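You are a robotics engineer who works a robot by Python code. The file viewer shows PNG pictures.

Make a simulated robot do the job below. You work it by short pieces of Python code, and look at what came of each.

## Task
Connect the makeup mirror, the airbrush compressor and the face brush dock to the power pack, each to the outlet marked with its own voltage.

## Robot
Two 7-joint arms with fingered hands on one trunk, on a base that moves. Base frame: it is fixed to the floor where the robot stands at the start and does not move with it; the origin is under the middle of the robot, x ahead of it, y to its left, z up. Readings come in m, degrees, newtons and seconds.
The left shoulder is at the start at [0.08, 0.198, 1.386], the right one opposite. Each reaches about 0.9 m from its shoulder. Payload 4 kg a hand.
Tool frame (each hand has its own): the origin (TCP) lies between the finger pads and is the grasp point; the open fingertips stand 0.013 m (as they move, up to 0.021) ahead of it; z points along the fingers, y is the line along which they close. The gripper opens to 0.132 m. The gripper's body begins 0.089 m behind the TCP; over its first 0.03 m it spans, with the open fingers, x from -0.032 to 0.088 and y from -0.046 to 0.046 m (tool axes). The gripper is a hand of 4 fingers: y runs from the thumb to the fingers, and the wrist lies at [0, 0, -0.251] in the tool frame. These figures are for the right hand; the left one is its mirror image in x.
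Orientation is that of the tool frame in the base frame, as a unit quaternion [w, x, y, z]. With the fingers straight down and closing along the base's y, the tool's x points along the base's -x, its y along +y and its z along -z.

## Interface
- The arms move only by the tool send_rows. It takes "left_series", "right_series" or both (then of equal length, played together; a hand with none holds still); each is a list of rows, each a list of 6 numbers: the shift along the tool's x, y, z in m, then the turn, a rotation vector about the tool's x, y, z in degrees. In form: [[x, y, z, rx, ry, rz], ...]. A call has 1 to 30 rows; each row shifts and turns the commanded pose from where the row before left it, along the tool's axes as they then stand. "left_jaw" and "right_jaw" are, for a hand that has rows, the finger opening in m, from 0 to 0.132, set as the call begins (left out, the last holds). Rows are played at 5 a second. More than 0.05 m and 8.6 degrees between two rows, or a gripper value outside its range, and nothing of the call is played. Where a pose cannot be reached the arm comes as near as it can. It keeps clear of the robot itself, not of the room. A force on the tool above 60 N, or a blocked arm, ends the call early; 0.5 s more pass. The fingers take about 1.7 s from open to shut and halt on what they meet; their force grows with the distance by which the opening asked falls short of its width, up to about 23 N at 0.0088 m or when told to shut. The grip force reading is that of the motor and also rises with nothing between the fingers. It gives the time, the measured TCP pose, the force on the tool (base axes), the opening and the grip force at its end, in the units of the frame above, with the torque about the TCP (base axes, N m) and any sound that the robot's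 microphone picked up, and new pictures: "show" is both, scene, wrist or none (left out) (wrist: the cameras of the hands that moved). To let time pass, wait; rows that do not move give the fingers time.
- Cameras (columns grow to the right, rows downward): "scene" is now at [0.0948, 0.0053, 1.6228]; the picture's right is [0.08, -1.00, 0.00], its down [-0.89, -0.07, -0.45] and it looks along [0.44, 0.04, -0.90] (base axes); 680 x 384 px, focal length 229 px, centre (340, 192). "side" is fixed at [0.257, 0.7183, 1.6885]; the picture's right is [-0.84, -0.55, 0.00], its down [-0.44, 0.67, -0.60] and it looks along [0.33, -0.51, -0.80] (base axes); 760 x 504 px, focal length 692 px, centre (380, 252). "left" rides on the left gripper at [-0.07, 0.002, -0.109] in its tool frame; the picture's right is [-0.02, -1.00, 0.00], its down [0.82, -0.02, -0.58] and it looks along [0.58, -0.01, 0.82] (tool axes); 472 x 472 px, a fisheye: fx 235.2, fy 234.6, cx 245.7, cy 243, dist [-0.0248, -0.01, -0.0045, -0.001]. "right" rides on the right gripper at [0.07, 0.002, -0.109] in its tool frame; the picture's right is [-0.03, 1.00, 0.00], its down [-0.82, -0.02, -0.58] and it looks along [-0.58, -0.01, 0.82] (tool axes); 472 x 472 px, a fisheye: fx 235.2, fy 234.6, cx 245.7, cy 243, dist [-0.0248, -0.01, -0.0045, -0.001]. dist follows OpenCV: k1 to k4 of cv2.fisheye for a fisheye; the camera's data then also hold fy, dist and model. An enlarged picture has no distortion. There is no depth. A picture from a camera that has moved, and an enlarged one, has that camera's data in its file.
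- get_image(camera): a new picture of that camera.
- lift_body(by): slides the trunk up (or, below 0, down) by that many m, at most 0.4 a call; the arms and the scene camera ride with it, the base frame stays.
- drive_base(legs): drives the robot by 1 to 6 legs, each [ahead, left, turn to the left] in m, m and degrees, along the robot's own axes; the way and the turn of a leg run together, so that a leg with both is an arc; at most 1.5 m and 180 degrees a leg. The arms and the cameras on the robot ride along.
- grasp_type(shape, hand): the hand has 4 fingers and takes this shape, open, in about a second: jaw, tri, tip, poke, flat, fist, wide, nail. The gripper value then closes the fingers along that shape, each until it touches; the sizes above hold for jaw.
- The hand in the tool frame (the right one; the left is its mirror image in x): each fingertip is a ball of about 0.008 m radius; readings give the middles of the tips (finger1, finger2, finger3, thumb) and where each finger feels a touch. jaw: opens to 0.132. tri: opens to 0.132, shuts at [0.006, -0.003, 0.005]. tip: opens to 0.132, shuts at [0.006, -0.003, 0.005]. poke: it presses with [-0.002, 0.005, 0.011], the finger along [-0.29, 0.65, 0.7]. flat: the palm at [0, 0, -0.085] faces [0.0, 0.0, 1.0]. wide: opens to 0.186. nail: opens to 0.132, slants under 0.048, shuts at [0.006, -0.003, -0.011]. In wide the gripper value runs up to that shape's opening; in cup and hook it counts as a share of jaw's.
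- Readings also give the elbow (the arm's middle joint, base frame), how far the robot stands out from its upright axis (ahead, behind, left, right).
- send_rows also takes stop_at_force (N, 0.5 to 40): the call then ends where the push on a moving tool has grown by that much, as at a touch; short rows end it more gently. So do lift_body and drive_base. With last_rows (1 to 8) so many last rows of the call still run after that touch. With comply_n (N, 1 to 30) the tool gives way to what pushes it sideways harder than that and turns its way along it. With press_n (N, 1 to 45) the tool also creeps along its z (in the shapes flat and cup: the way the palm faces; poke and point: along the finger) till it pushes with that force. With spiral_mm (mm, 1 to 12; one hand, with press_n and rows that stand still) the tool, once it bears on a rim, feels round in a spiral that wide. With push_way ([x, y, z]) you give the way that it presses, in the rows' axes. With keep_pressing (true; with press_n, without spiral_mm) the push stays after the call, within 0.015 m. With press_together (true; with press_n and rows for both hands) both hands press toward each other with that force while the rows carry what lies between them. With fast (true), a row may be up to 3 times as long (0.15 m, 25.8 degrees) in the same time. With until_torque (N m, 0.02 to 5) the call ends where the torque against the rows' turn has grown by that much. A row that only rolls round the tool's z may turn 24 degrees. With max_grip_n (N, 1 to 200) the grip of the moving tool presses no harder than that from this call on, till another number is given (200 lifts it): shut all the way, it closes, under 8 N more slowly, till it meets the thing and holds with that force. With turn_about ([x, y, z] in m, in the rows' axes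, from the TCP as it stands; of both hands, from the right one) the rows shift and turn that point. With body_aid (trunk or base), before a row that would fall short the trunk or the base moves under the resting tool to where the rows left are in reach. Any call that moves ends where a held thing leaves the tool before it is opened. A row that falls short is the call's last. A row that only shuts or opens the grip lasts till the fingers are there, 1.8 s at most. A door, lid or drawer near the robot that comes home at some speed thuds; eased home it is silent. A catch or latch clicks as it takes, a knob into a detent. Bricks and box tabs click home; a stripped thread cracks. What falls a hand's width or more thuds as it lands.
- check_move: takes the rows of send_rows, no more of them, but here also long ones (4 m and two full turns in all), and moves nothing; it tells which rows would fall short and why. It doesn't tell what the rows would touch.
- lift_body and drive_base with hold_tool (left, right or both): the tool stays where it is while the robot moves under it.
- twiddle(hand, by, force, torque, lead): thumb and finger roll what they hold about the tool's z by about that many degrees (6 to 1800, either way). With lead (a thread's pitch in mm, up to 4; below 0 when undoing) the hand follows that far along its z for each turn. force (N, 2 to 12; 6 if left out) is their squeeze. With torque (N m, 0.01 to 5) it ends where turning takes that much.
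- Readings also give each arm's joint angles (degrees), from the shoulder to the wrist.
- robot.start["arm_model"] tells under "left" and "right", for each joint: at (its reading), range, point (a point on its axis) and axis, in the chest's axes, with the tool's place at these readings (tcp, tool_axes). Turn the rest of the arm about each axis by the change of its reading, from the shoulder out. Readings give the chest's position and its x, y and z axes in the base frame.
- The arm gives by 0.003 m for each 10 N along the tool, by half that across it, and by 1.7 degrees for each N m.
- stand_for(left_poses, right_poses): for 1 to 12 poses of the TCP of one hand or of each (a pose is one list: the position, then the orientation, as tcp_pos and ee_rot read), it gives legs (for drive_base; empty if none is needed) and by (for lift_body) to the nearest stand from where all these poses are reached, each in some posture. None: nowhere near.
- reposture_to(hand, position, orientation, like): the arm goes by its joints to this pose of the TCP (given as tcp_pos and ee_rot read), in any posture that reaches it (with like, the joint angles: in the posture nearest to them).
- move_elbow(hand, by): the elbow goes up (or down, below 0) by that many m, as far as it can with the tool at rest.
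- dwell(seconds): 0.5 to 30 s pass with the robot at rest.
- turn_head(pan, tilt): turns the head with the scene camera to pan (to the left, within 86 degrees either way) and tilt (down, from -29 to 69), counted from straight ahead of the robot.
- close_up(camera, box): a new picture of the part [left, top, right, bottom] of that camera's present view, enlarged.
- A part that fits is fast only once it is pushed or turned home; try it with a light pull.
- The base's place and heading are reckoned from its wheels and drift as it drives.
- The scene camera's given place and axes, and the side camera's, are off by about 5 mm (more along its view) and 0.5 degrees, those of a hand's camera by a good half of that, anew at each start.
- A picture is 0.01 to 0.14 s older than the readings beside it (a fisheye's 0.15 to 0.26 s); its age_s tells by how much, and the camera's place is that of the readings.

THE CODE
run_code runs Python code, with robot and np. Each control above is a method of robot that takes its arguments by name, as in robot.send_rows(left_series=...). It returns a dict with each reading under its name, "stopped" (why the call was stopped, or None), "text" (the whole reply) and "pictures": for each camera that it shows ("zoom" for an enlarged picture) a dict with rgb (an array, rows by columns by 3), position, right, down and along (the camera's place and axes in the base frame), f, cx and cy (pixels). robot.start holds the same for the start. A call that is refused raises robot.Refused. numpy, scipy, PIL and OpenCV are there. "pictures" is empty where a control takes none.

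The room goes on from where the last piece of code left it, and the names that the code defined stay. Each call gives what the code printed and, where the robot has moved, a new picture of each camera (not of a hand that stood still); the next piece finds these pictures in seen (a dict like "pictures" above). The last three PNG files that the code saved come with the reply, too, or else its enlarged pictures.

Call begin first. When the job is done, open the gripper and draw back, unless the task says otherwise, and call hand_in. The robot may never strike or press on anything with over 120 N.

Request:
begin()

```text
The code runs in /workdir/runs/start0.
clock: 0.0
left_tcp_pos: [0.3324, 0.2019, 1.0393]
left_ee_rot: [0.0, 0.0, 1.0, 0.0]
left_wrist_force: [0.1, 0.1, -0.5]
left_moment: [0.04, 0.03, 0.02]
left_opening: 0.1318
left_grip_force: 0.1
left_shape: jaw
left_fingertips: [[-0.0181, 0.074, 0.0047], [0.0185, 0.074, 0.0054], [0.0177, -0.0737, 0.0044], [-0.0181, -0.0739, 0.0044]]
left_joint angles: [0.8, -65.5, 95.1, 86.5, 112.1, 157.0, -158.7]
left_elbow: [0.0423, 0.1952, 1.1848]
right_tcp_pos: [0.3123, -0.0626, 1.0378]
right_ee_rot: [0.0, 0.0, 1.0, -0.001]
right_wrist_force: [0.4, -0.8, 0.5]
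right_moment: [-0.03, -0.03, 0.01]
right_opening: 0.1319
right_grip_force: 0.0
right_shape: jaw
right_fingertips: [[0.0182, 0.0744, 0.0051], [-0.0178, 0.0735, 0.005], [-0.0179, -0.0746, 0.0047], [0.0182, -0.0736, 0.0048]]
right_joint angles: [-30.3, -58.1, 92.1, 84.0, 105.8, 163.9, 46.1]
right_elbow: [0.0621, -0.2064, 1.1763]
trunk travel left (down, up): [-0.795, 0.045]
robot x, y, heading: [0.0009, 0.001, -0.1]
stands out: [0.427, 0.275, 0.284, 0.348]
chest position: [0.0001, 0.0005, 1.386]
chest axes: [[1.0, 0.0, -0.0006], [0.0, 1.0, -0.0001], [0.0006, 0.0001, 1.0]]
head pan, tilt: [4.6, 63.5]
at 0 s; pictures: scene, right, left, side
```

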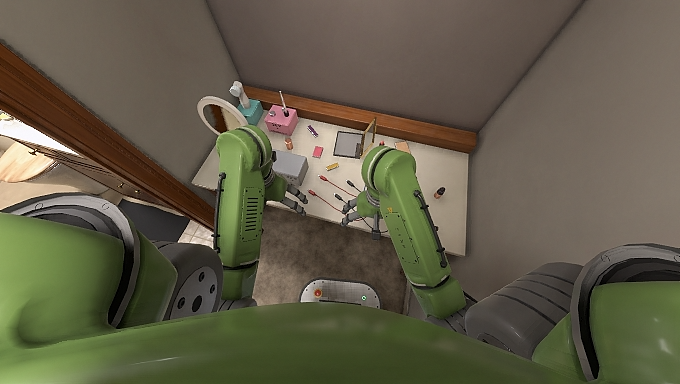

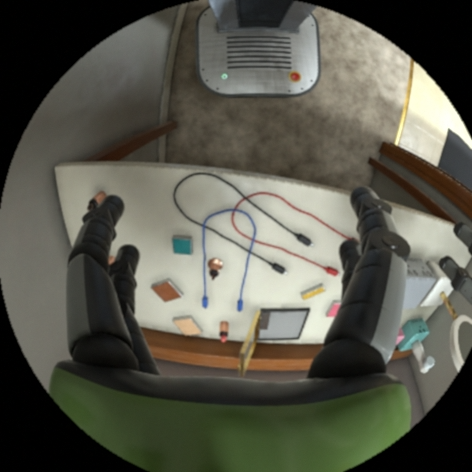

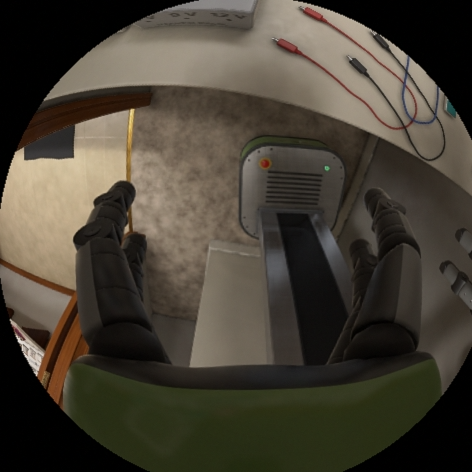

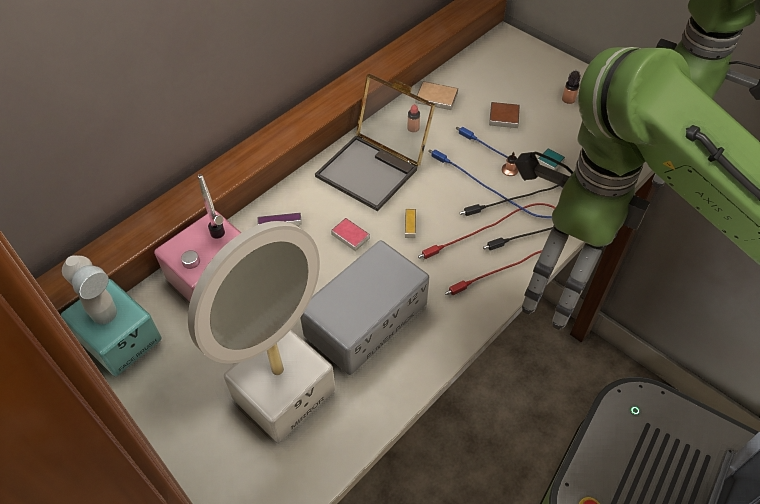

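```python
import numpy as np, json
from PIL import Image
print(robot.start.keys())
print(robot.start['arm_model'])
for k,v in robot.start['pictures'].items():
    print(k,{a:b for a,b in v.items() if a!='rgb'})
def save(p,name): Image.fromarray(np.asarray(p['rgb']).astype('uint8')).save(name)
r=robot.close_up(camera='side',box=[200,220,460,460]); save(r['pictures']['zoom'],'a.png')
print({a:b for a,b in r['pictures']['zoom'].items() if a!='rgb'}, r['pictures']['zoom']['rgb'].shape)
r=robot.close_up(camera='side',box=[40,160,300,400]); save(r['pictures']['zoom'],'b.png')
r=robot.close_up(camera='scene',box=[190,70,380,230]); save(r['pictures']['zoom'],'c.png')
```

```text
dict_keys(['stopped', 'text', 'clock', 'left_tcp_pos', 'left_ee_rot', 'left_wrist_force', 'left_moment', 'left_opening', 'left_grip_force', 'left_shape', 'left_fingertips', 'left_joint angles', 'left_elbow', 'right_tcp_pos', 'right_ee_rot', 'right_wrist_force', 'right_moment', 'right_opening', 'right_grip_force', 'right_shape', 'right_fingertips', 'right_joint angles', 'right_elbow', 'trunk travel left (down, up)', 'robot x, y, heading', 'stands out', 'chest position', 'chest axes', 'head pan, tilt', 'pictures', 'arm_model'])
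{'left': {'at': [0.75, -65.51, 95.11, 86.53, 112.08, 157.01, -158.69], 'range': [[-107.0, 107.0], [-66.0, 124.0], [-26.0, 95.0], [2.0, 147.0], [-164.0, 164.0], [-164.0, 164.0], [-172.0, 172.0]], 'point': [[0.0791, 0.1973, 0.1003], [0.0792, 0.1973, 0.0002], [-0.0736, 0.1953, -0.0695], [0.0408, 0.1969, -0.1977], [0.1443, 0.1982, -0.1869], [0.3305, 0.2006, -0.0954], [0.3305, 0.2007, -0.1654]], 'axis': [[-0.0006, -0.0001, 1.0], [0.0131, -0.9999, -0.0001], [0.0131, -0.9999, -0.0001], [0.0131, -0.9999, -0.0001], [-0.8974, -0.0117, -0.441], [-0.807, 0.3149, 0.4997], [-0.001, -0.0008, 1.0]], 'slides': [False, False, False, False, False, False, False], 'tcp': [0.3307, 0.2008, -0.3468], 'tool_axes': [[-1.0, 0.0007, -0.001], [0.0007, 1.0, 0.0008], [0.001, 0.0008, -1.0]]}, 'right': {'at': [-30.3, -58.11, 92.15, 84.02, 105.83, 163.86, 46.13], 'range': [[-107.0, 107.0], [-66.0, 124.0], [-26.0, 95.0], [2.0, 147.0], [-164.0, 164.0], [-164.0, 164.0], [-172.0, 172.0]], 'point': [[0.0791, -0.1977, 0.1002], [0.0792, -0.1977, 0.0002], [-0.0439, -0.2697, -0.0886], [0.0631, -0.2072, -0.2076], [0.1522, -0.1551, -0.1934], [0.3102, -0.0628, -0.0957], [0.3102, -0.0627, -0.1657]], 'axis': [[0.0006, 0.0001, -1.0], [0.5045, -0.8634, 0.0002], [0.5045, -0.8634, 0.0002], [0.5045, -0.8634, 0.0002], [0.7617, 0.4452, 0.4708], [0.6005, 0.6243, -0.4996], [0.0008, 0.0003, -1.0]], 'slides': [False, False, False, False, False, False, False], 'tcp': [0.3104, -0.0627, -0.3471], 'tool_axes': [[-1.0, 0.0, -0.0007], [0.0, 1.0, 0.0003], [0.0008, 0.0003, -1.0]]}}
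scene {'position': array([0.0948, 0.0053, 1.6228]), 'right': array([ 7.980e-02, -9.968e-01,  1.000e-04]), 'down': array([-0.8926, -0.0715, -0.4451]), 'along': array([ 0.4437,  0.0354, -0.8955]), 'f': 228.6, 'cx': 340.0, 'cy': 192.0, 'age_s': 0.027}
right {'position': array([ 0.2419, -0.0614,  1.1463]), 'right': array([ 2.460e-02,  9.997e-01, -7.000e-04]), 'down': array([ 0.8155, -0.0197,  0.5785]), 'along': array([ 0.5783, -0.0149, -0.8158]), 'f': 235.2, 'cx': 245.7, 'cy': 243.0, 'fy': 234.6, 'dist': array([-0.0248, -0.01  , -0.0045, -0.001 ]), 'model': 'fisheye', 'age_s': 0.161}
left {'position': array([0.4019, 0.2019, 1.1466]), 'right': array([ 2.550e-02, -9.997e-01, -1.000e-04]), 'down': array([-0.8154, -0.0208,  0.5786]), 'along': array([-0.5785, -0.0147, -0.8156]), 'f': 235.2, 'cx': 245.7, 'cy': 243.0, 'fy': 234.6, 'dist': array([-0.0248, -0.01  , -0.0045, -0.001 ]), 'model': 'fisheye', 'age_s': 0.214}
side {'position': array([0.257 , 0.7183, 1.6885]), 'right': array([-0.8376, -0.5463,  0.    ]), 'down': array([-0.4354,  0.6677, -0.6039]), 'along': array([ 0.3299, -0.5058, -0.7971]), 'f': 692.4, 'cx': 380.0, 'cy': 252.0, 'age_s': 0.017}
{'position': array([0.257 , 0.7183, 1.6885]), 'right': array([-0.8376, -0.5463,  0.    ]), 'down': array([-0.4354,  0.6677, -0.6039]), 'along': array([ 0.3299, -0.5058, -0.7971]), 'f': 1454.0, 'cx': 485.0, 'cy': 67.2, 'age_s': 0.017} (504, 760, 3)
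at 0 s; pictures: a.png, b.png, c.png
```

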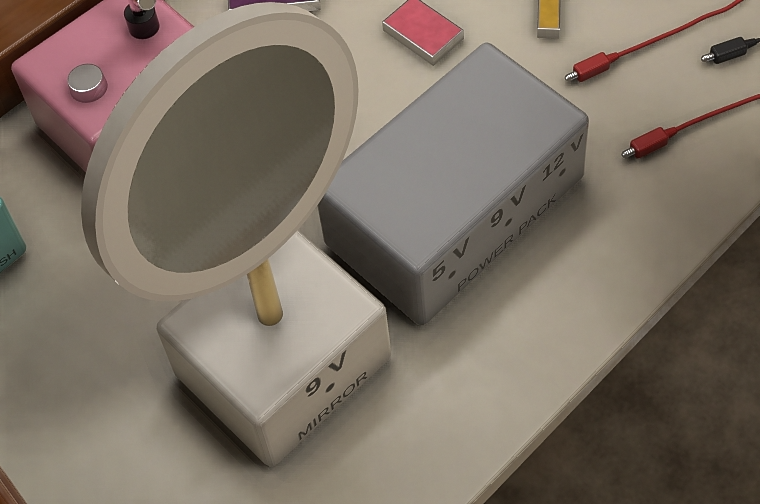

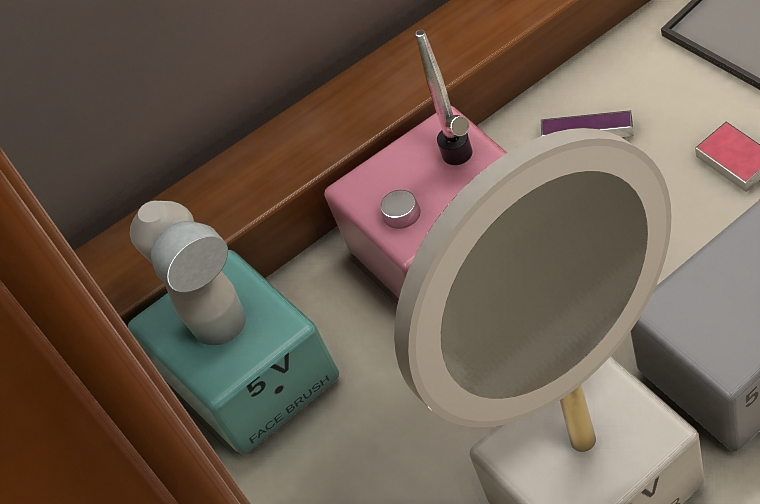

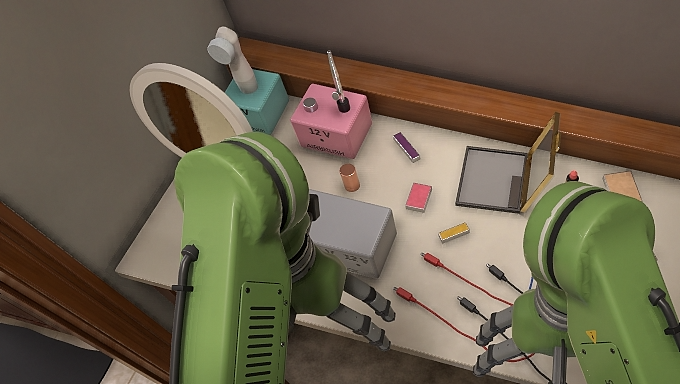

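```python
import cv2
from scipy.spatial.transform import Rotation as Rot
np.set_printoptions(precision=4,suppress=True)
def q2R(q): return Rot.from_quat([q[1],q[2],q[3],q[0]]).as_matrix()
def R2q(R):
    q=Rot.from_matrix(R).as_quat(); return [q[3],q[0],q[1],q[2]]
def ray(p,u,v):
    if p.get('model')=='fisheye':
        K=np.array([[p['f'],0,p['cx']],[0,p['fy'],p['cy']],[0,0,1.]])
        xd=(u-p['cx'])/p['f']; yd=(v-p['cy'])/p['fy']; td=np.hypot(xd,yd); k=p['dist']; t=td
        for _ in range(30):
            f=t*(1+k[0]*t**2+k[1]*t**4+k[2]*t**6+k[3]*t**8)-td
            df=1+3*k[0]*t**2+5*k[1]*t**4+7*k[2]*t**6+9*k[3]*t**8
            t-=f/df
        s=np.sin(t)/max(td,1e-9); c=np.array([xd*s,yd*s,np.cos(t)])
    else:
        c=np.array([(u-p['cx'])/p['f'],(v-p['cy'])/p['f'],1.])
    d=c[0]*np.array(p['right'])+c[1]*np.array(p['down'])+c[2]*np.array(p['along'])
    return np.array(p['position']),d/np.linalg.norm(d)
def proj(p,X):
    d=np.array(X)-p['position']; c=np.array([d@p['right'],d@p['down'],d@p['along']])
    if p.get('model')=='fisheye':
        r=np.hypot(c[0],c[1]); t=np.arctan2(r,c[2]); k=p['dist']; td=t*(1+k[0]*t**2+k[1]*t**4+k[2]*t**6+k[3]*t**8)
        return np.array([p['cx']+p['f']*td*c[0]/r,p['cy']+p['fy']*td*c[1]/r])
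    return np.array([p['cx']+p['f']*c[0]/c[2],p['cy']+p['f']*c[1]/c[2]])
def onz(p,u,v,z):
    o,d=ray(p,u,v); return o+d*(z-o[2])/d[2]
def tri(*rays):
    A=np.zeros((3,3));b=np.zeros(3)
    for o,d in rays:
        M=np.eye(3)-np.outer(d,d);A+=M;b+=M@o
    X=np.linalg.solve(A,b)
    return X,[float(np.linalg.norm((np.eye(3)-np.outer(d,d))@(X-o))) for o,d in rays]
def zoom(cam,box,name):
    r=robot.close_up(camera=cam,box=[int(b) for b in box]); p=r['pictures']['zoom']; save(p,name); return p
z1=zoom('side',[400,110,580,310],'a.png')
z2=zoom('right',[160,160,360,330],'b.png')
z3=zoom('left',[250,0,460,170],'c.png')
for z in (z1,z2,z3): print({a:b for a,b in z.items() if a!='rgb'}, z['rgb'].shape)
```

```text
{'position': array([0.257 , 0.7183, 1.6885]), 'right': array([-0.8376, -0.5463,  0.    ]), 'down': array([-0.4354,  0.6677, -0.6039]), 'along': array([ 0.3299, -0.5058, -0.7971]), 'f': 1744.8, 'cx': 102.8, 'cy': 357.8, 'age_s': 0.017} (504, 760, 3)
{'position': array([ 0.2419, -0.0614,  1.1463]), 'right': array([ 0.0246,  0.9997, -0.0007]), 'down': array([ 0.8155, -0.0197,  0.5785]), 'along': array([ 0.5783, -0.0149, -0.8158]), 'f': 486.4, 'cx': 196.8, 'cy': 230.4, 'age_s': 0.161} (472, 472, 3)
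{'position': array([0.4019, 0.2019, 1.1466]), 'right': array([ 0.0255, -0.9997, -0.0001]), 'down': array([-0.8154, -0.0208,  0.5786]), 'along': array([-0.5785, -0.0147, -0.8156]), 'f': 222.1, 'cx': -4.5, 'cy': 476.1, 'age_s': 0.214} (472, 472, 3)
at 0 s; pictures: a.png, b.png, c.png
```

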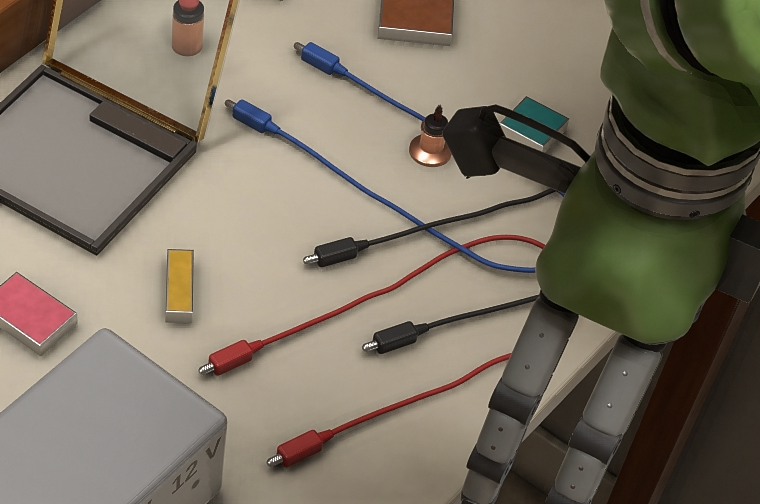

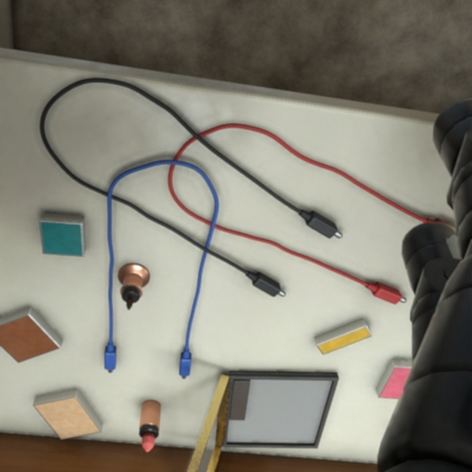

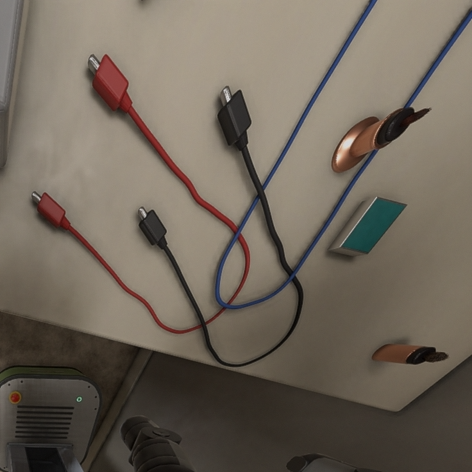

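```python
pts={'red1':[(z1,230,358),(z2,385,293),(z3,110,83)],
'blk1':[(z1,336,252),(z2,265,284),(z3,234,118)],
'blk2':[(z1,395,336),(z2,321,224),(z3,152,226)],
'red2':[(z1,299,447),(z3,51,210)],
'blu1':[(z1,252,116),(z2,185,362)],
'blu2':[(z1,320,58),(z2,110,356)]}
for k,v in pts.items():
    print(k,tri(*[ray(*a) for a in v]))
```

```text
red1 (array([0.561 , 0.1102, 0.8033]), [0.005327109859856577, 0.0014068041955533767, 0.004254189666710461])
blk1 (array([ 0.5468, -0.0044,  0.8037]), [0.005263182324027968, 0.0012540753324640163, 0.004481762535999725])
blk2 (array([0.4807, 0.039 , 0.8033]), [0.0048921055798745805, 0.0002415962298170468, 0.0047716466429781465])
red2 (array([0.4895, 0.1477, 0.8035]), [0.004253701990571276, 0.0042537019905711845])
blu1 (array([ 0.6536, -0.0834,  0.8042]), [0.0019307119563383057, 0.0019307119563382101])
blu2 (array([ 0.6415, -0.1617,  0.8048]), [0.0019375735933555949, 0.001937573593355453])
at 0 s; pictures: none, as the robot has not moved
```

```python
r=robot.turn_head(pan=45,tilt=45); h1=r['pictures']['scene']; save(h1,'a.png')
r=robot.turn_head(pan=-45,tilt=45); h2=r['pictures']['scene']; save(h2,'b.png')
r=robot.turn_head(pan=15,tilt=50); h3=r['pictures']['scene']; save(h3,'c.png')
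S=robot.start['pictures']['side']
for n,(u,v) in dict(tabFL=(335,503),tabF2=(520,315),tabBR=(505,22),tabBL=(62,312),tabL=(190,503)).items(): print(n,onz(S,u,v,0.797))
S=robot.start['pictures']['scene']
for n,(u,v) in dict(FL=(192,182),FR=(465,256),BR=(468,154),BL=(240,100)).items(): print(n,onz(S,u,v,0.797))
```

```text
tabFL [0.4557 0.518  0.797 ]
tabF2 [0.3835 0.1371 0.797 ]
tabBR [ 0.7402 -0.5165  0.797 ]
tabBL [0.9674 0.5115 0.797 ]
tabL [0.6097 0.6184 0.797 ]
FL [0.5011 0.6499 0.797 ]
FR [ 0.287  -0.4235  0.797 ]
BR [ 0.7349 -0.5083  0.797 ]
BL [0.9801 0.5819 0.797 ]
at 5 s; pictures: scene, side, a.png, b.png, c.png
```

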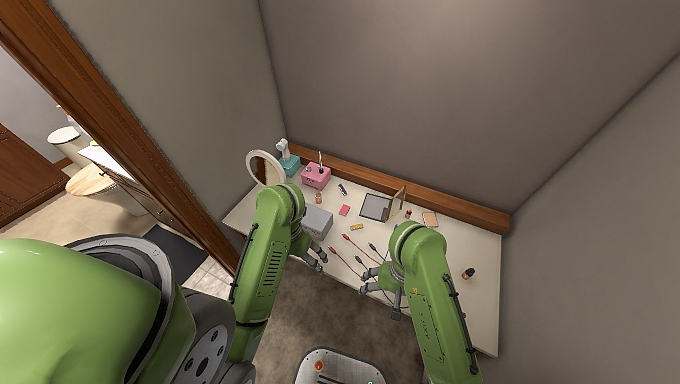

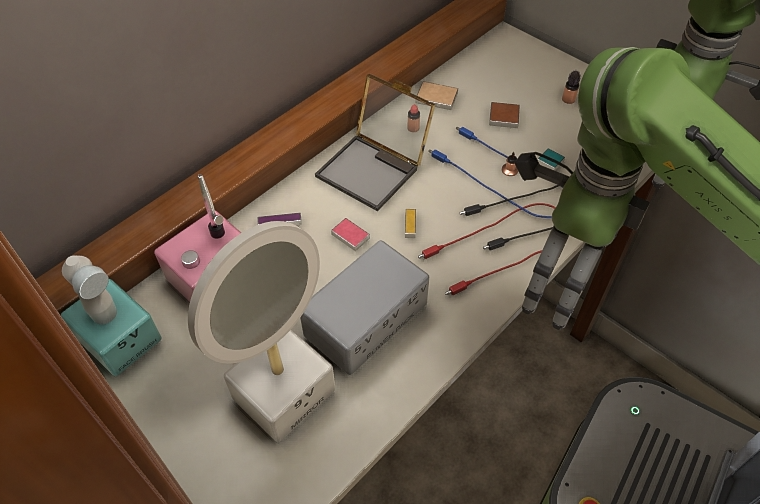

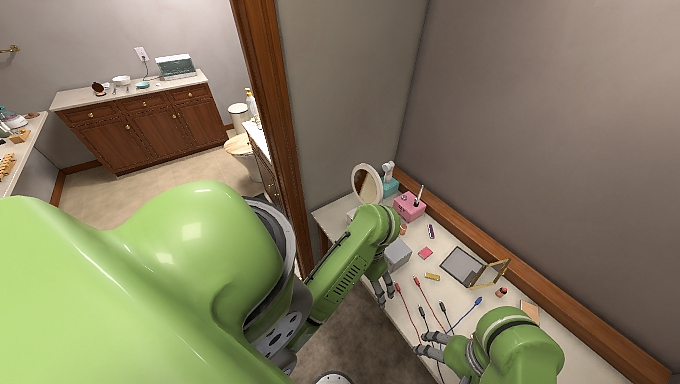

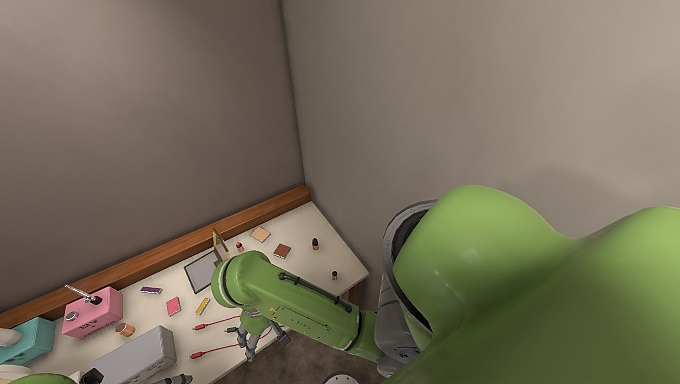

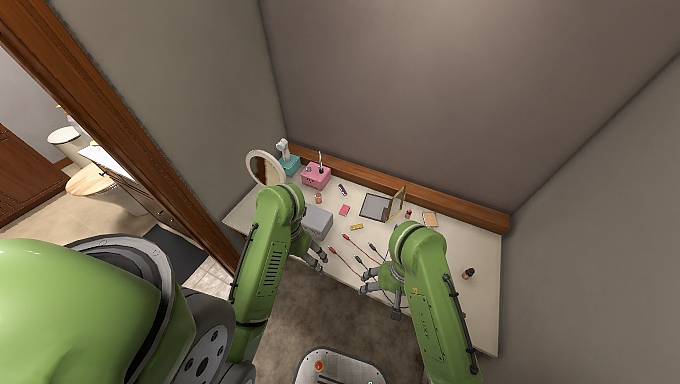

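```python
Z=[[0,0,0,0,0,0]]
def ft(r,h): return np.array(r[h+'_fingertips'])
for sh in ['tri','tip','nail']:
    r=robot.grasp_type(shape=sh,hand='right'); print(sh,'open',ft(r,'right').tolist())
    for j in (0.04,0.016,0.0):
        r=robot.send_rows(right_series=Z*5,right_jaw=j,show='wrist' if j==0.016 else 'none'); print(sh,j,r['right_opening'],r['right_grip_force'],ft(r,'right').tolist())
        if j==0.016: save(r['pictures']['right'],sh+'.png')
print(r['text'])
```

```text
tri open [[0.0182, 0.0744, 0.0051], [-0.0178, 0.0735, 0.005], [-0.0179, -0.0746, 0.0047], [0.0182, -0.0736, 0.0048]]
tri 0.04 0.0389 0.1 [[0.0178, 0.028, 0.0052], [-0.018, 0.0276, 0.0048], [-0.0176, -0.0276, 0.0059], [0.0176, -0.0283, 0.0049]]
tri 0.016 0.0165 0.2 [[0.0182, 0.0147, 0.0045], [-0.0183, 0.0154, 0.0052], [-0.0175, -0.0152, 0.0049], [0.0186, -0.0152, 0.0055]]
tri 0.0 0.0 23.1 [[0.0171, 0.0055, 0.0046], [-0.0181, 0.0051, 0.0048], [-0.0177, -0.0057, 0.0055], [0.0181, -0.0049, 0.0044]]
tip open [[0.0182, 0.0683, 0.0081], [-0.017, 0.0678, 0.0075], [-0.0182, -0.0681, 0.0082], [0.0175, -0.0697, 0.0071]]
tip 0.04 0.0393 0.0 [[0.0185, 0.0278, 0.0054], [-0.0183, 0.028, 0.0059], [-0.0183, -0.0273, 0.0063], [0.0184, -0.0277, 0.0053]]
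tip 0.016 0.0154 0.0 [[0.0184, 0.0156, 0.0048], [-0.0182, 0.0159, 0.0045], [-0.0174, -0.0163, 0.0045], [0.0178, -0.0156, 0.0049]]
tip 0.0 0.0001 22.8 [[0.0183, 0.005, 0.005], [-0.0184, 0.0049, 0.0053], [-0.0182, -0.0049, 0.0054], [0.0187, -0.0035, 0.0037]]
nail open [[0.0184, 0.0688, 0.0066], [-0.0189, 0.0691, 0.0069], [-0.0178, -0.0696, 0.0074], [0.0177, -0.0716, 0.0072]]
nail 0.04 0.0389 0.0 [[0.0183, 0.0282, -0.0105], [-0.0179, 0.0284, -0.011], [-0.0179, -0.0284, -0.0114], [0.018, -0.0276, -0.0107]]
nail 0.016 0.015 0.1 [[0.0184, 0.0165, -0.0114], [-0.0178, 0.016, -0.0111], [-0.0178, -0.0164, -0.0115], [0.0173, -0.0156, -0.0113]]
nail 0.0 0.0001 22.6 [[0.0179, 0.005, -0.0113], [-0.0181, 0.0058, -0.0114], [-0.0181, -0.0056, -0.0125], [0.0177, -0.0069, -0.0119]]
clock: 28.2
left_tcp_pos: [0.3323, 0.202, 1.0391]
left_ee_rot: [0.0, 0.0, 1.0, 0.0]
left_wrist_force: [0.6, 0.2, -0.3]
left_mean force: [-0.06, -0.15, -0.25]
left_moment: [-0.01, 0.0, 0.02]
left_opening: 0.1318
left_grip_force: 0.1
left_shape: jaw
left_fingertips: [[-0.0181, 0.074, 0.0047], [0.0185, 0.074, 0.0054], [0.0177, -0.0737, 0.0044], [-0.0181, -0.0739, 0.0044]]
left_joint angles: [0.8, -65.5, 95.1, 86.5, 112.1, 157.0, -158.7]
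left_elbow: [0.0423, 0.1952, 1.1848]
right_tcp_pos: [0.3119, -0.0626, 1.0375]
right_ee_rot: [-0.001, 0.0, 1.0, -0.001]
right_wrist_force: [0.5, 0.3, 0.7]
right_mean force: [-0.25, -0.14, -0.08]
right_moment: [0.03, 0.01, -0.01]
right_opening: 0.0001
right_grip_force: 22.6
right_shape: nail
right_fingertips: [[0.0179, 0.005, -0.0113], [-0.0181, 0.0058, -0.0114], [-0.0181, -0.0056, -0.0125], [0.0177, -0.0069, -0.0119]]
right_joint angles: [-30.3, -58.1, 92.1, 84.1, 105.8, 163.9, 46.2]
right_elbow: [0.0621, -0.2064, 1.1763]
right joints allow a turn about the tool's z of: [120.0, -220.0]
trunk travel left (down, up): [-0.795, 0.045]
robot x, y, heading: [0.0009, 0.001, -0.1]
stands out: [0.427, 0.275, 0.285, 0.348]
chest position: [0.0001, 0.0005, 1.386]
chest axes: [[1.0, 0.0, -0.0006], [0.0, 1.0, -0.0002], [0.0006, 0.0002, 1.0]]
head pan, tilt: [14.9, 50.0]
at 28 s; pictures: scene, right, side, tri.png, tip.png, nail.png
```

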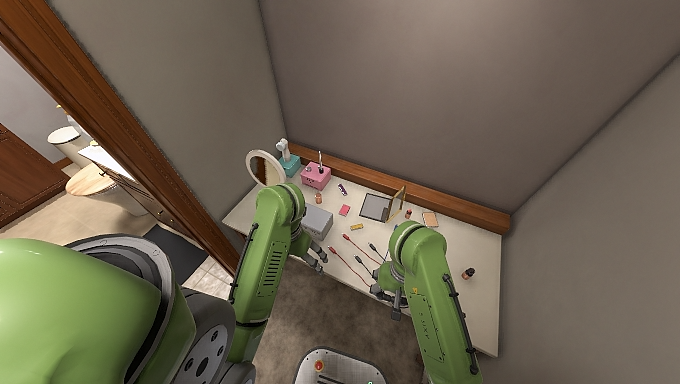

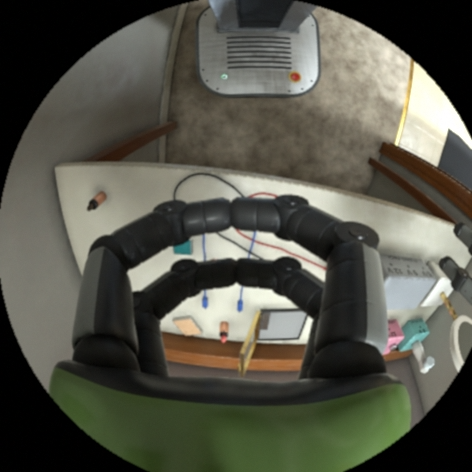

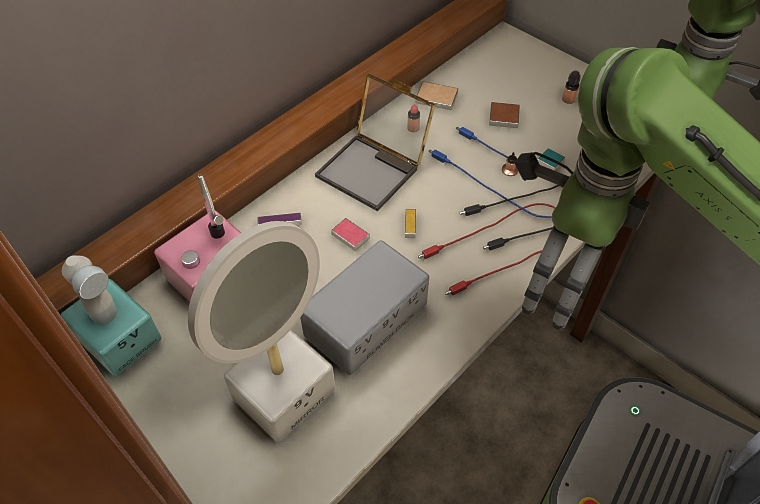

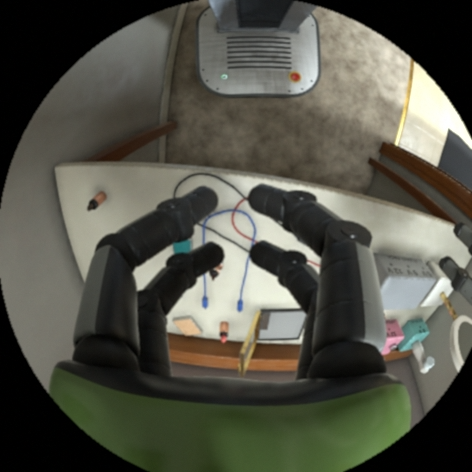

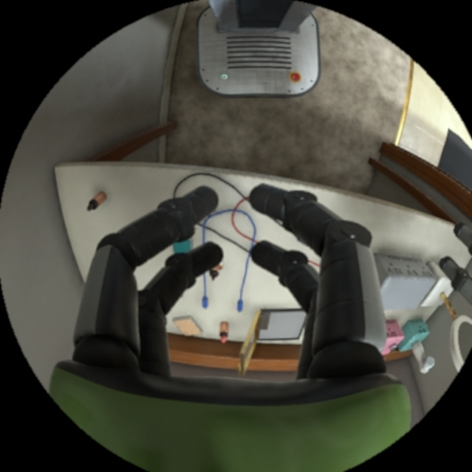

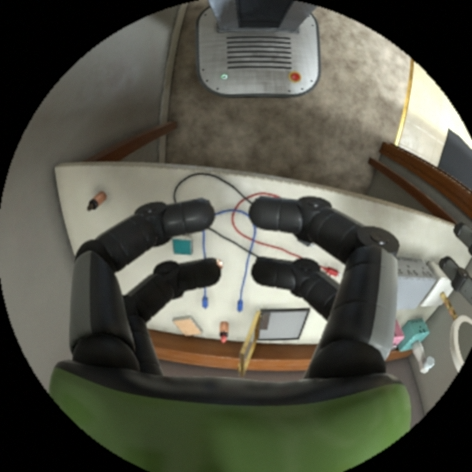

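```python
ST={'r':r}
def upd(r): ST['r']=r; return r
def pose(h,r=None):
    r=r or ST['r']; return np.array(r[h+'_tcp_pos'],float),q2R(np.array(r[h+'_ee_rot'])/np.linalg.norm(r[h+'_ee_rot']))
def mkrows(p0,R0,way,step=0.02,ang=5):
    rows=[];pc,Rc=p0.copy(),R0.copy()
    for (p1,R1) in way:
        p1=np.array(p1,float); pa,Ra=pc.copy(),Rc.copy()
        rv=Rot.from_matrix(Ra.T@R1).as_rotvec()
        n=int(max(1,np.ceil(np.linalg.norm(p1-pa)/step-1e-6),np.ceil(np.degrees(np.linalg.norm(rv))/ang-1e-6)))
        for i in range(1,n+1):
            pn=pa+(p1-pa)*i/n; Rn=Ra@Rot.from_rotvec(rv*i/n).as_matrix()
            rows.append([float(x) for x in np.r_[Rc.T@(pn-pc),np.degrees(Rot.from_matrix(Rc.T@Rn).as_rotvec())]])
            pc,Rc=pn,Rn
    return rows
def brief(h,r=None):
    r=r or ST['r']; p,R=pose(h,r)
    print(h,'p',p,'x',R[:,0].round(3),'z',R[:,2].round(3),'F',r[h+'_wrist_force'],'op',r[h+'_opening'],'gf',r[h+'_grip_force'],'stop',r['stopped'])
    print('   j',r[h+'_joint angles'],'elb',r[h+'_elbow'],'chest',r['chest position'])
    for l in r['text'].split('\n'):
        if any(w in l.lower() for w in ('sound','touch','short','click','thud','heard','spiral','felt')): print('   >>',l)
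def path(h,way,step=0.02,ang=5,jaw=None,quiet=False,**kw):
    p0,R0=pose(h); rows=mkrows(p0,R0,way,step,ang)
    for i in range(0,len(rows),30):
        a={h+'_series':rows[i:i+30]}
        if jaw is not None and i==0: a[h+'_jaw']=jaw
        r=upd(robot.send_rows(**a,**kw))
        if r['stopped']: break
    if not quiet or r['stopped']: brief(h)
    return r
def move(h,p,R=None,**kw):
    if R is None: R=pose(h)[1]
    return path(h,[(p,R)],**kw)
def chk(h,way):
    p0,R0=pose(h); rows=mkrows(p0,R0,way,9,170)
    r=robot.check_move(**{h+'_series':rows}); print(r['text']); return r
def jaw(h,j,n=5,**kw):
    r=upd(robot.send_rows(**{h+'_series':Z*n,h+'_jaw':j},**kw)); return r
def Rhand(h,yaw,tilt=0):
    # plug heading yaw (deg, base), camera at the rear; tilt>0: fingers lean forward
    Rb=np.diag([-1.,1,-1]) if h=='right' else np.diag([1.,-1,-1])
    return Rot.from_euler('z',yaw,degrees=True).as_matrix()@Rot.from_euler('y',-tilt,degrees=True).as_matrix()@Rb
upd(robot.grasp_type(shape='jaw',hand='right'))
p,R=pose('left')
way=[(p+[0,0,0.03],Rot.from_euler('z',90,degrees=True).as_matrix()@R),(p+[0.0,0.05,0.06],Rot.from_euler('z',179,degrees=True).as_matrix()@R)]
chk('left',way)
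```

```text
left hand would fall short: row 1, 2 (row 1: joint 2, 3, 6 at its end (1 is at the shoulder); short by 0.018 m and 49.0 degrees; no clear posture reaches the last pose from here; it does with the base -0.2 m ahead and 0.0 to the left; it does with the tool turned by [10.0, -11.0, 0.0] degrees about the base axes; with body_aid the robot looks for a place from which the rows are in reach)
left fingertips at the last pose, as now bent (base frame): [[0.312, 0.177, 1.093], [0.348, 0.177, 1.093], [0.351, 0.325, 1.094], [0.315, 0.325, 1.094]]
at 29 s; pictures: scene, right, side
```

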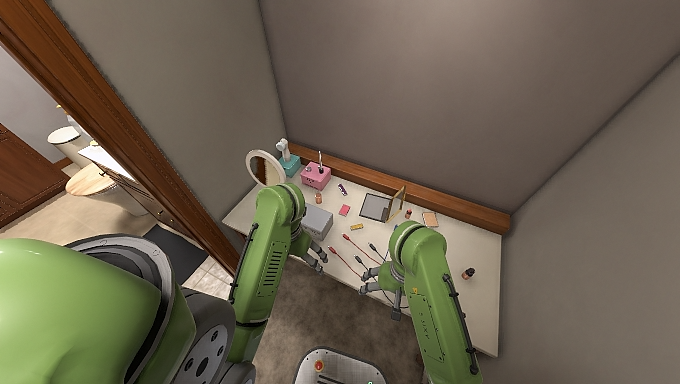

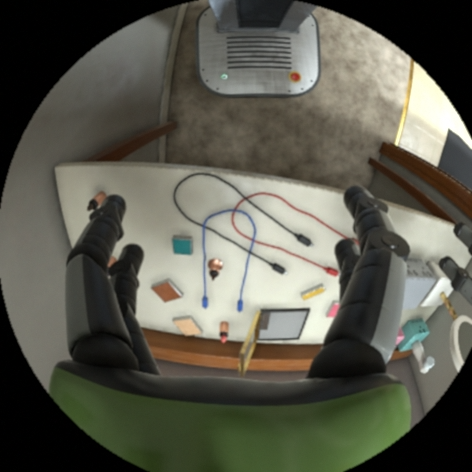

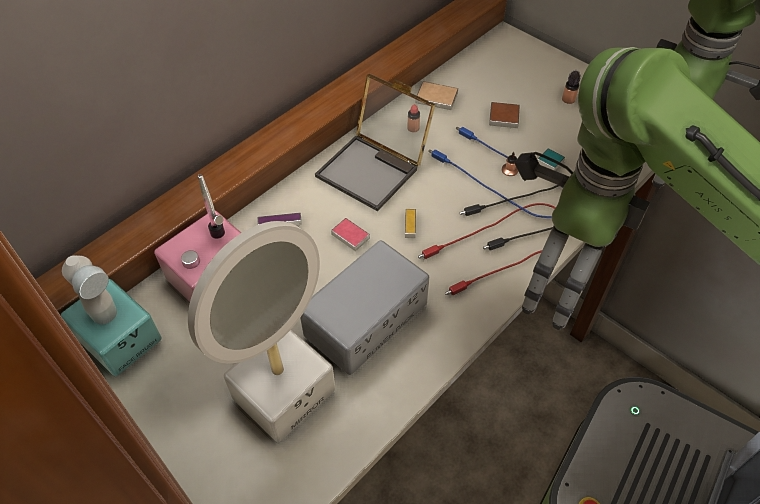

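```python
from scipy.optimize import least_squares
AM=robot.start['arm_model']
def fk(h,q,chest=None):
    m=AM[h]; T=np.eye(4); pts=[]
    for i in range(7):
        a=np.array(m['axis'][i]);a/=np.linalg.norm(a); c=np.array(m['point'][i])
        pts.append(T[:3,:3]@c+T[:3,3])
        Ri=Rot.from_rotvec(a*np.radians(q[i]-m['at'][i])).as_matrix()
        Ti=np.eye(4);Ti[:3,:3]=Ri;Ti[:3,3]=c-Ri@c; T=T@Ti
    p=T[:3,:3]@np.array(m['tcp'])+T[:3,3]; R=T[:3,:3]@np.array(m['tool_axes']).T
    if chest is None: chest=(np.array(ST['r']['chest position']),np.array(ST['r']['chest axes']).T)
    cp,cR=chest
    return cp+cR@p,cR@R,np.array([cp+cR@x for x in pts])
def ik(h,p,R,q0=None,chest=None):
    q0=np.array(q0 if q0 is not None else ST['r'][h+'_joint angles'],float); rg=np.array(AM[h]['range'])
    def f(q):
        pp,RR,_=fk(h,q,chest)
        return np.r_[(pp-p)*1000,np.degrees(Rot.from_matrix(R.T@RR).as_rotvec())*3,(q-q0)*0.003]
    s=least_squares(f,np.clip(q0,rg[:,0]+1.1,rg[:,1]-1.1),bounds=(rg[:,0]+1,rg[:,1]-1))
    return s.x,np.linalg.norm(s.fun[:6])
print(fk('left',ST['r']['left_joint angles']))
p,R=pose('left')
Rz=lambda a:Rot.from_euler('z',a,degrees=True).as_matrix()
way=[(np.array([0.40,0.22,1.0]),R),(np.array([0.40,0.22,1.0]),Rz(90)@R),(np.array([0.40,0.24,1.0]),Rhand('left',0,0)),(np.array([0.43,0.30,0.98]),Rhand('left',0,20))]
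q=None
for w in way:
    q,e=ik('left',*w,q0=q);print(q.round(1),e)
chk('left',way)
```

```text
(array([0.3305, 0.2014, 1.0388]), array([[-1.    ,  0.0002, -0.0001],
       [ 0.0002,  1.    ,  0.0005],
       [ 0.0001,  0.0005, -1.    ]]), array([[ 0.0793,  0.1978,  1.4862],
       [ 0.0793,  0.1978,  1.3861],
       [-0.0735,  0.1957,  1.3165],
       [ 0.0408,  0.1973,  1.1882],
       [ 0.1443,  0.1987,  1.1989],
       [ 0.3306,  0.2013,  1.2902],
       [ 0.3305,  0.2014,  1.2202]]))
[   4.   -41.8   84.1   71.5  117.6  150.7 -156.4] 0.00011991551000806949
[  3.9 -35.7  74.2  79.3 106.6 163.  -77.3] 0.0003282447421546742
[  7.5 -35.1  74.1  78.9 106.6 163.    9.1] 0.0002965581614269112
[ 21.1 -33.2  53.2  98.9 143.6 124.6  27.7] 0.000530162062243771
every row is in reach
left fingertips at the last pose, as now bent (base frame): [[0.414, 0.225, 0.969], [0.448, 0.225, 0.981], [0.448, 0.373, 0.981], [0.414, 0.373, 0.969]]
at 29 s; pictures: scene, side
```

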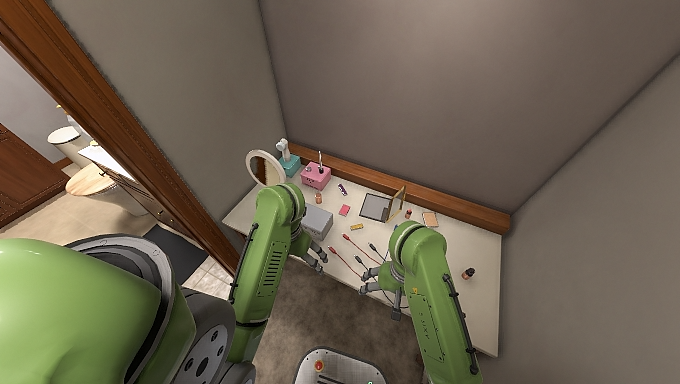

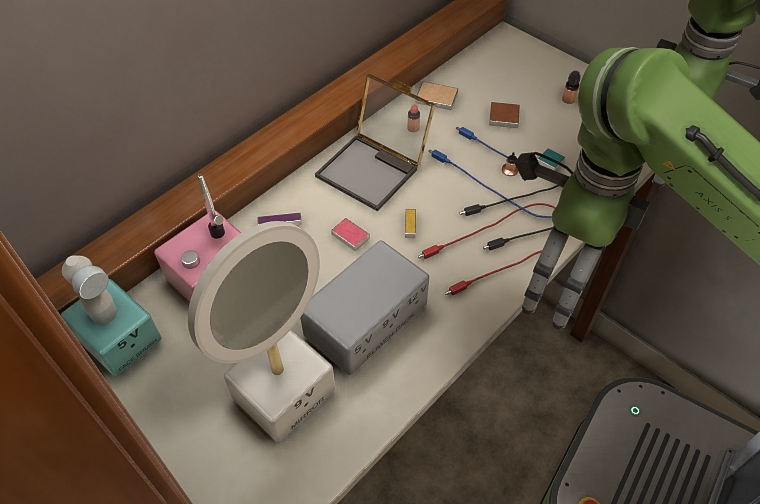

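```python
r=path('left',way,step=0.02,ang=7)
```

```text
left p [0.4279 0.299  0.9791] x [ 0.939 -0.006  0.343] z [ 0.343 -0.001 -0.939] F [-0.9, -0.6, 0.5] op 0.1318 gf 0.1 stop None
   j [21.0, -26.0, 38.5, 107.3, 142.7, 126.0, 26.7] elb [0.0776, 0.1979, 1.0972] chest [0.001, 0.0003, 1.4023]
at 38 s; pictures: scene, right, left, side
```

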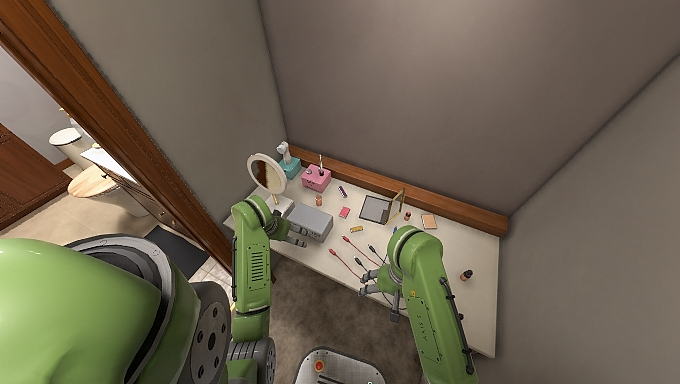

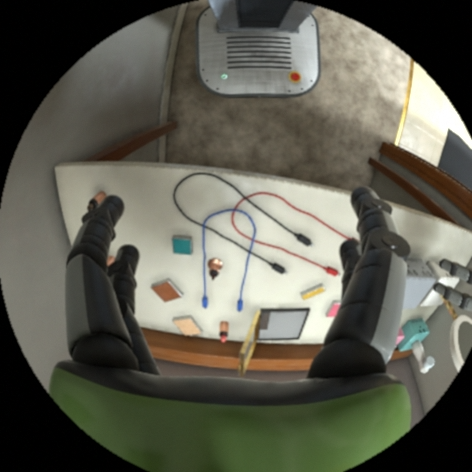

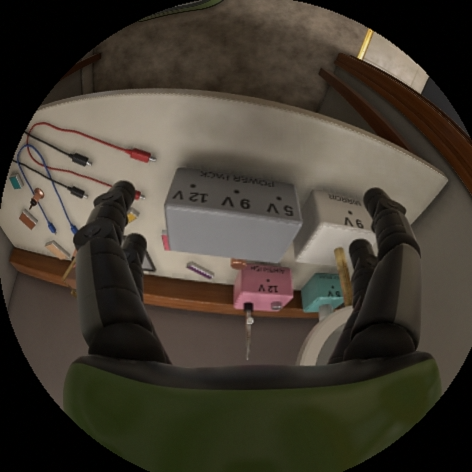

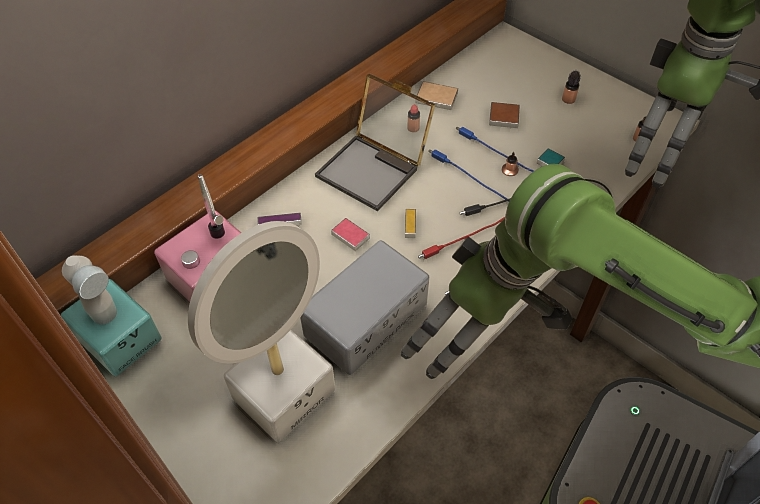

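```python
def flip(p):
    q=dict(p); q['rgb']=np.ascontiguousarray(np.asarray(p['rgb'])[::-1,::-1]); H,W=q['rgb'].shape[:2]
    q['right']=-np.array(p['right']);q['down']=-np.array(p['down']);q['cx']=W-1-p['cx'];q['cy']=H-1-p['cy'];return q
def ups(p,s):
    q=dict(p); q['rgb']=cv2.resize(np.asarray(p['rgb']).astype('uint8'),None,fx=s,fy=s,interpolation=cv2.INTER_CUBIC)
    q['f']=p['f']*s;q['cx']=(p['cx']+.5)*s-.5;q['cy']=(p['cy']+.5)*s-.5
    if 'fy' in p:q['fy']=p['fy']*s
    return q
def zoom(cam,box,name=None,s=1,gam=1):
    r=robot.close_up(camera=cam,box=[int(round(b)) for b in box]); p=dict(r['pictures']['zoom'])
    if cam in('left','right'): p=flip(p)
    if s!=1:p=ups(p,s)
    if gam!=1:p['rgb']=(255*(np.asarray(p['rgb'])/255.)**gam).astype('uint8')
    if name: save(p,name)
    return p
zl=zoom('left',[160,150,380,370],'a.png',s=2,gam=0.7)
zs=zoom('scene',[235,130,365,250],'b.png',s=2)
zd=zoom('side',[40,160,460,460],'c.png',s=1.5)
```

```text
at 38 s; pictures: a.png, b.png, c.png
```

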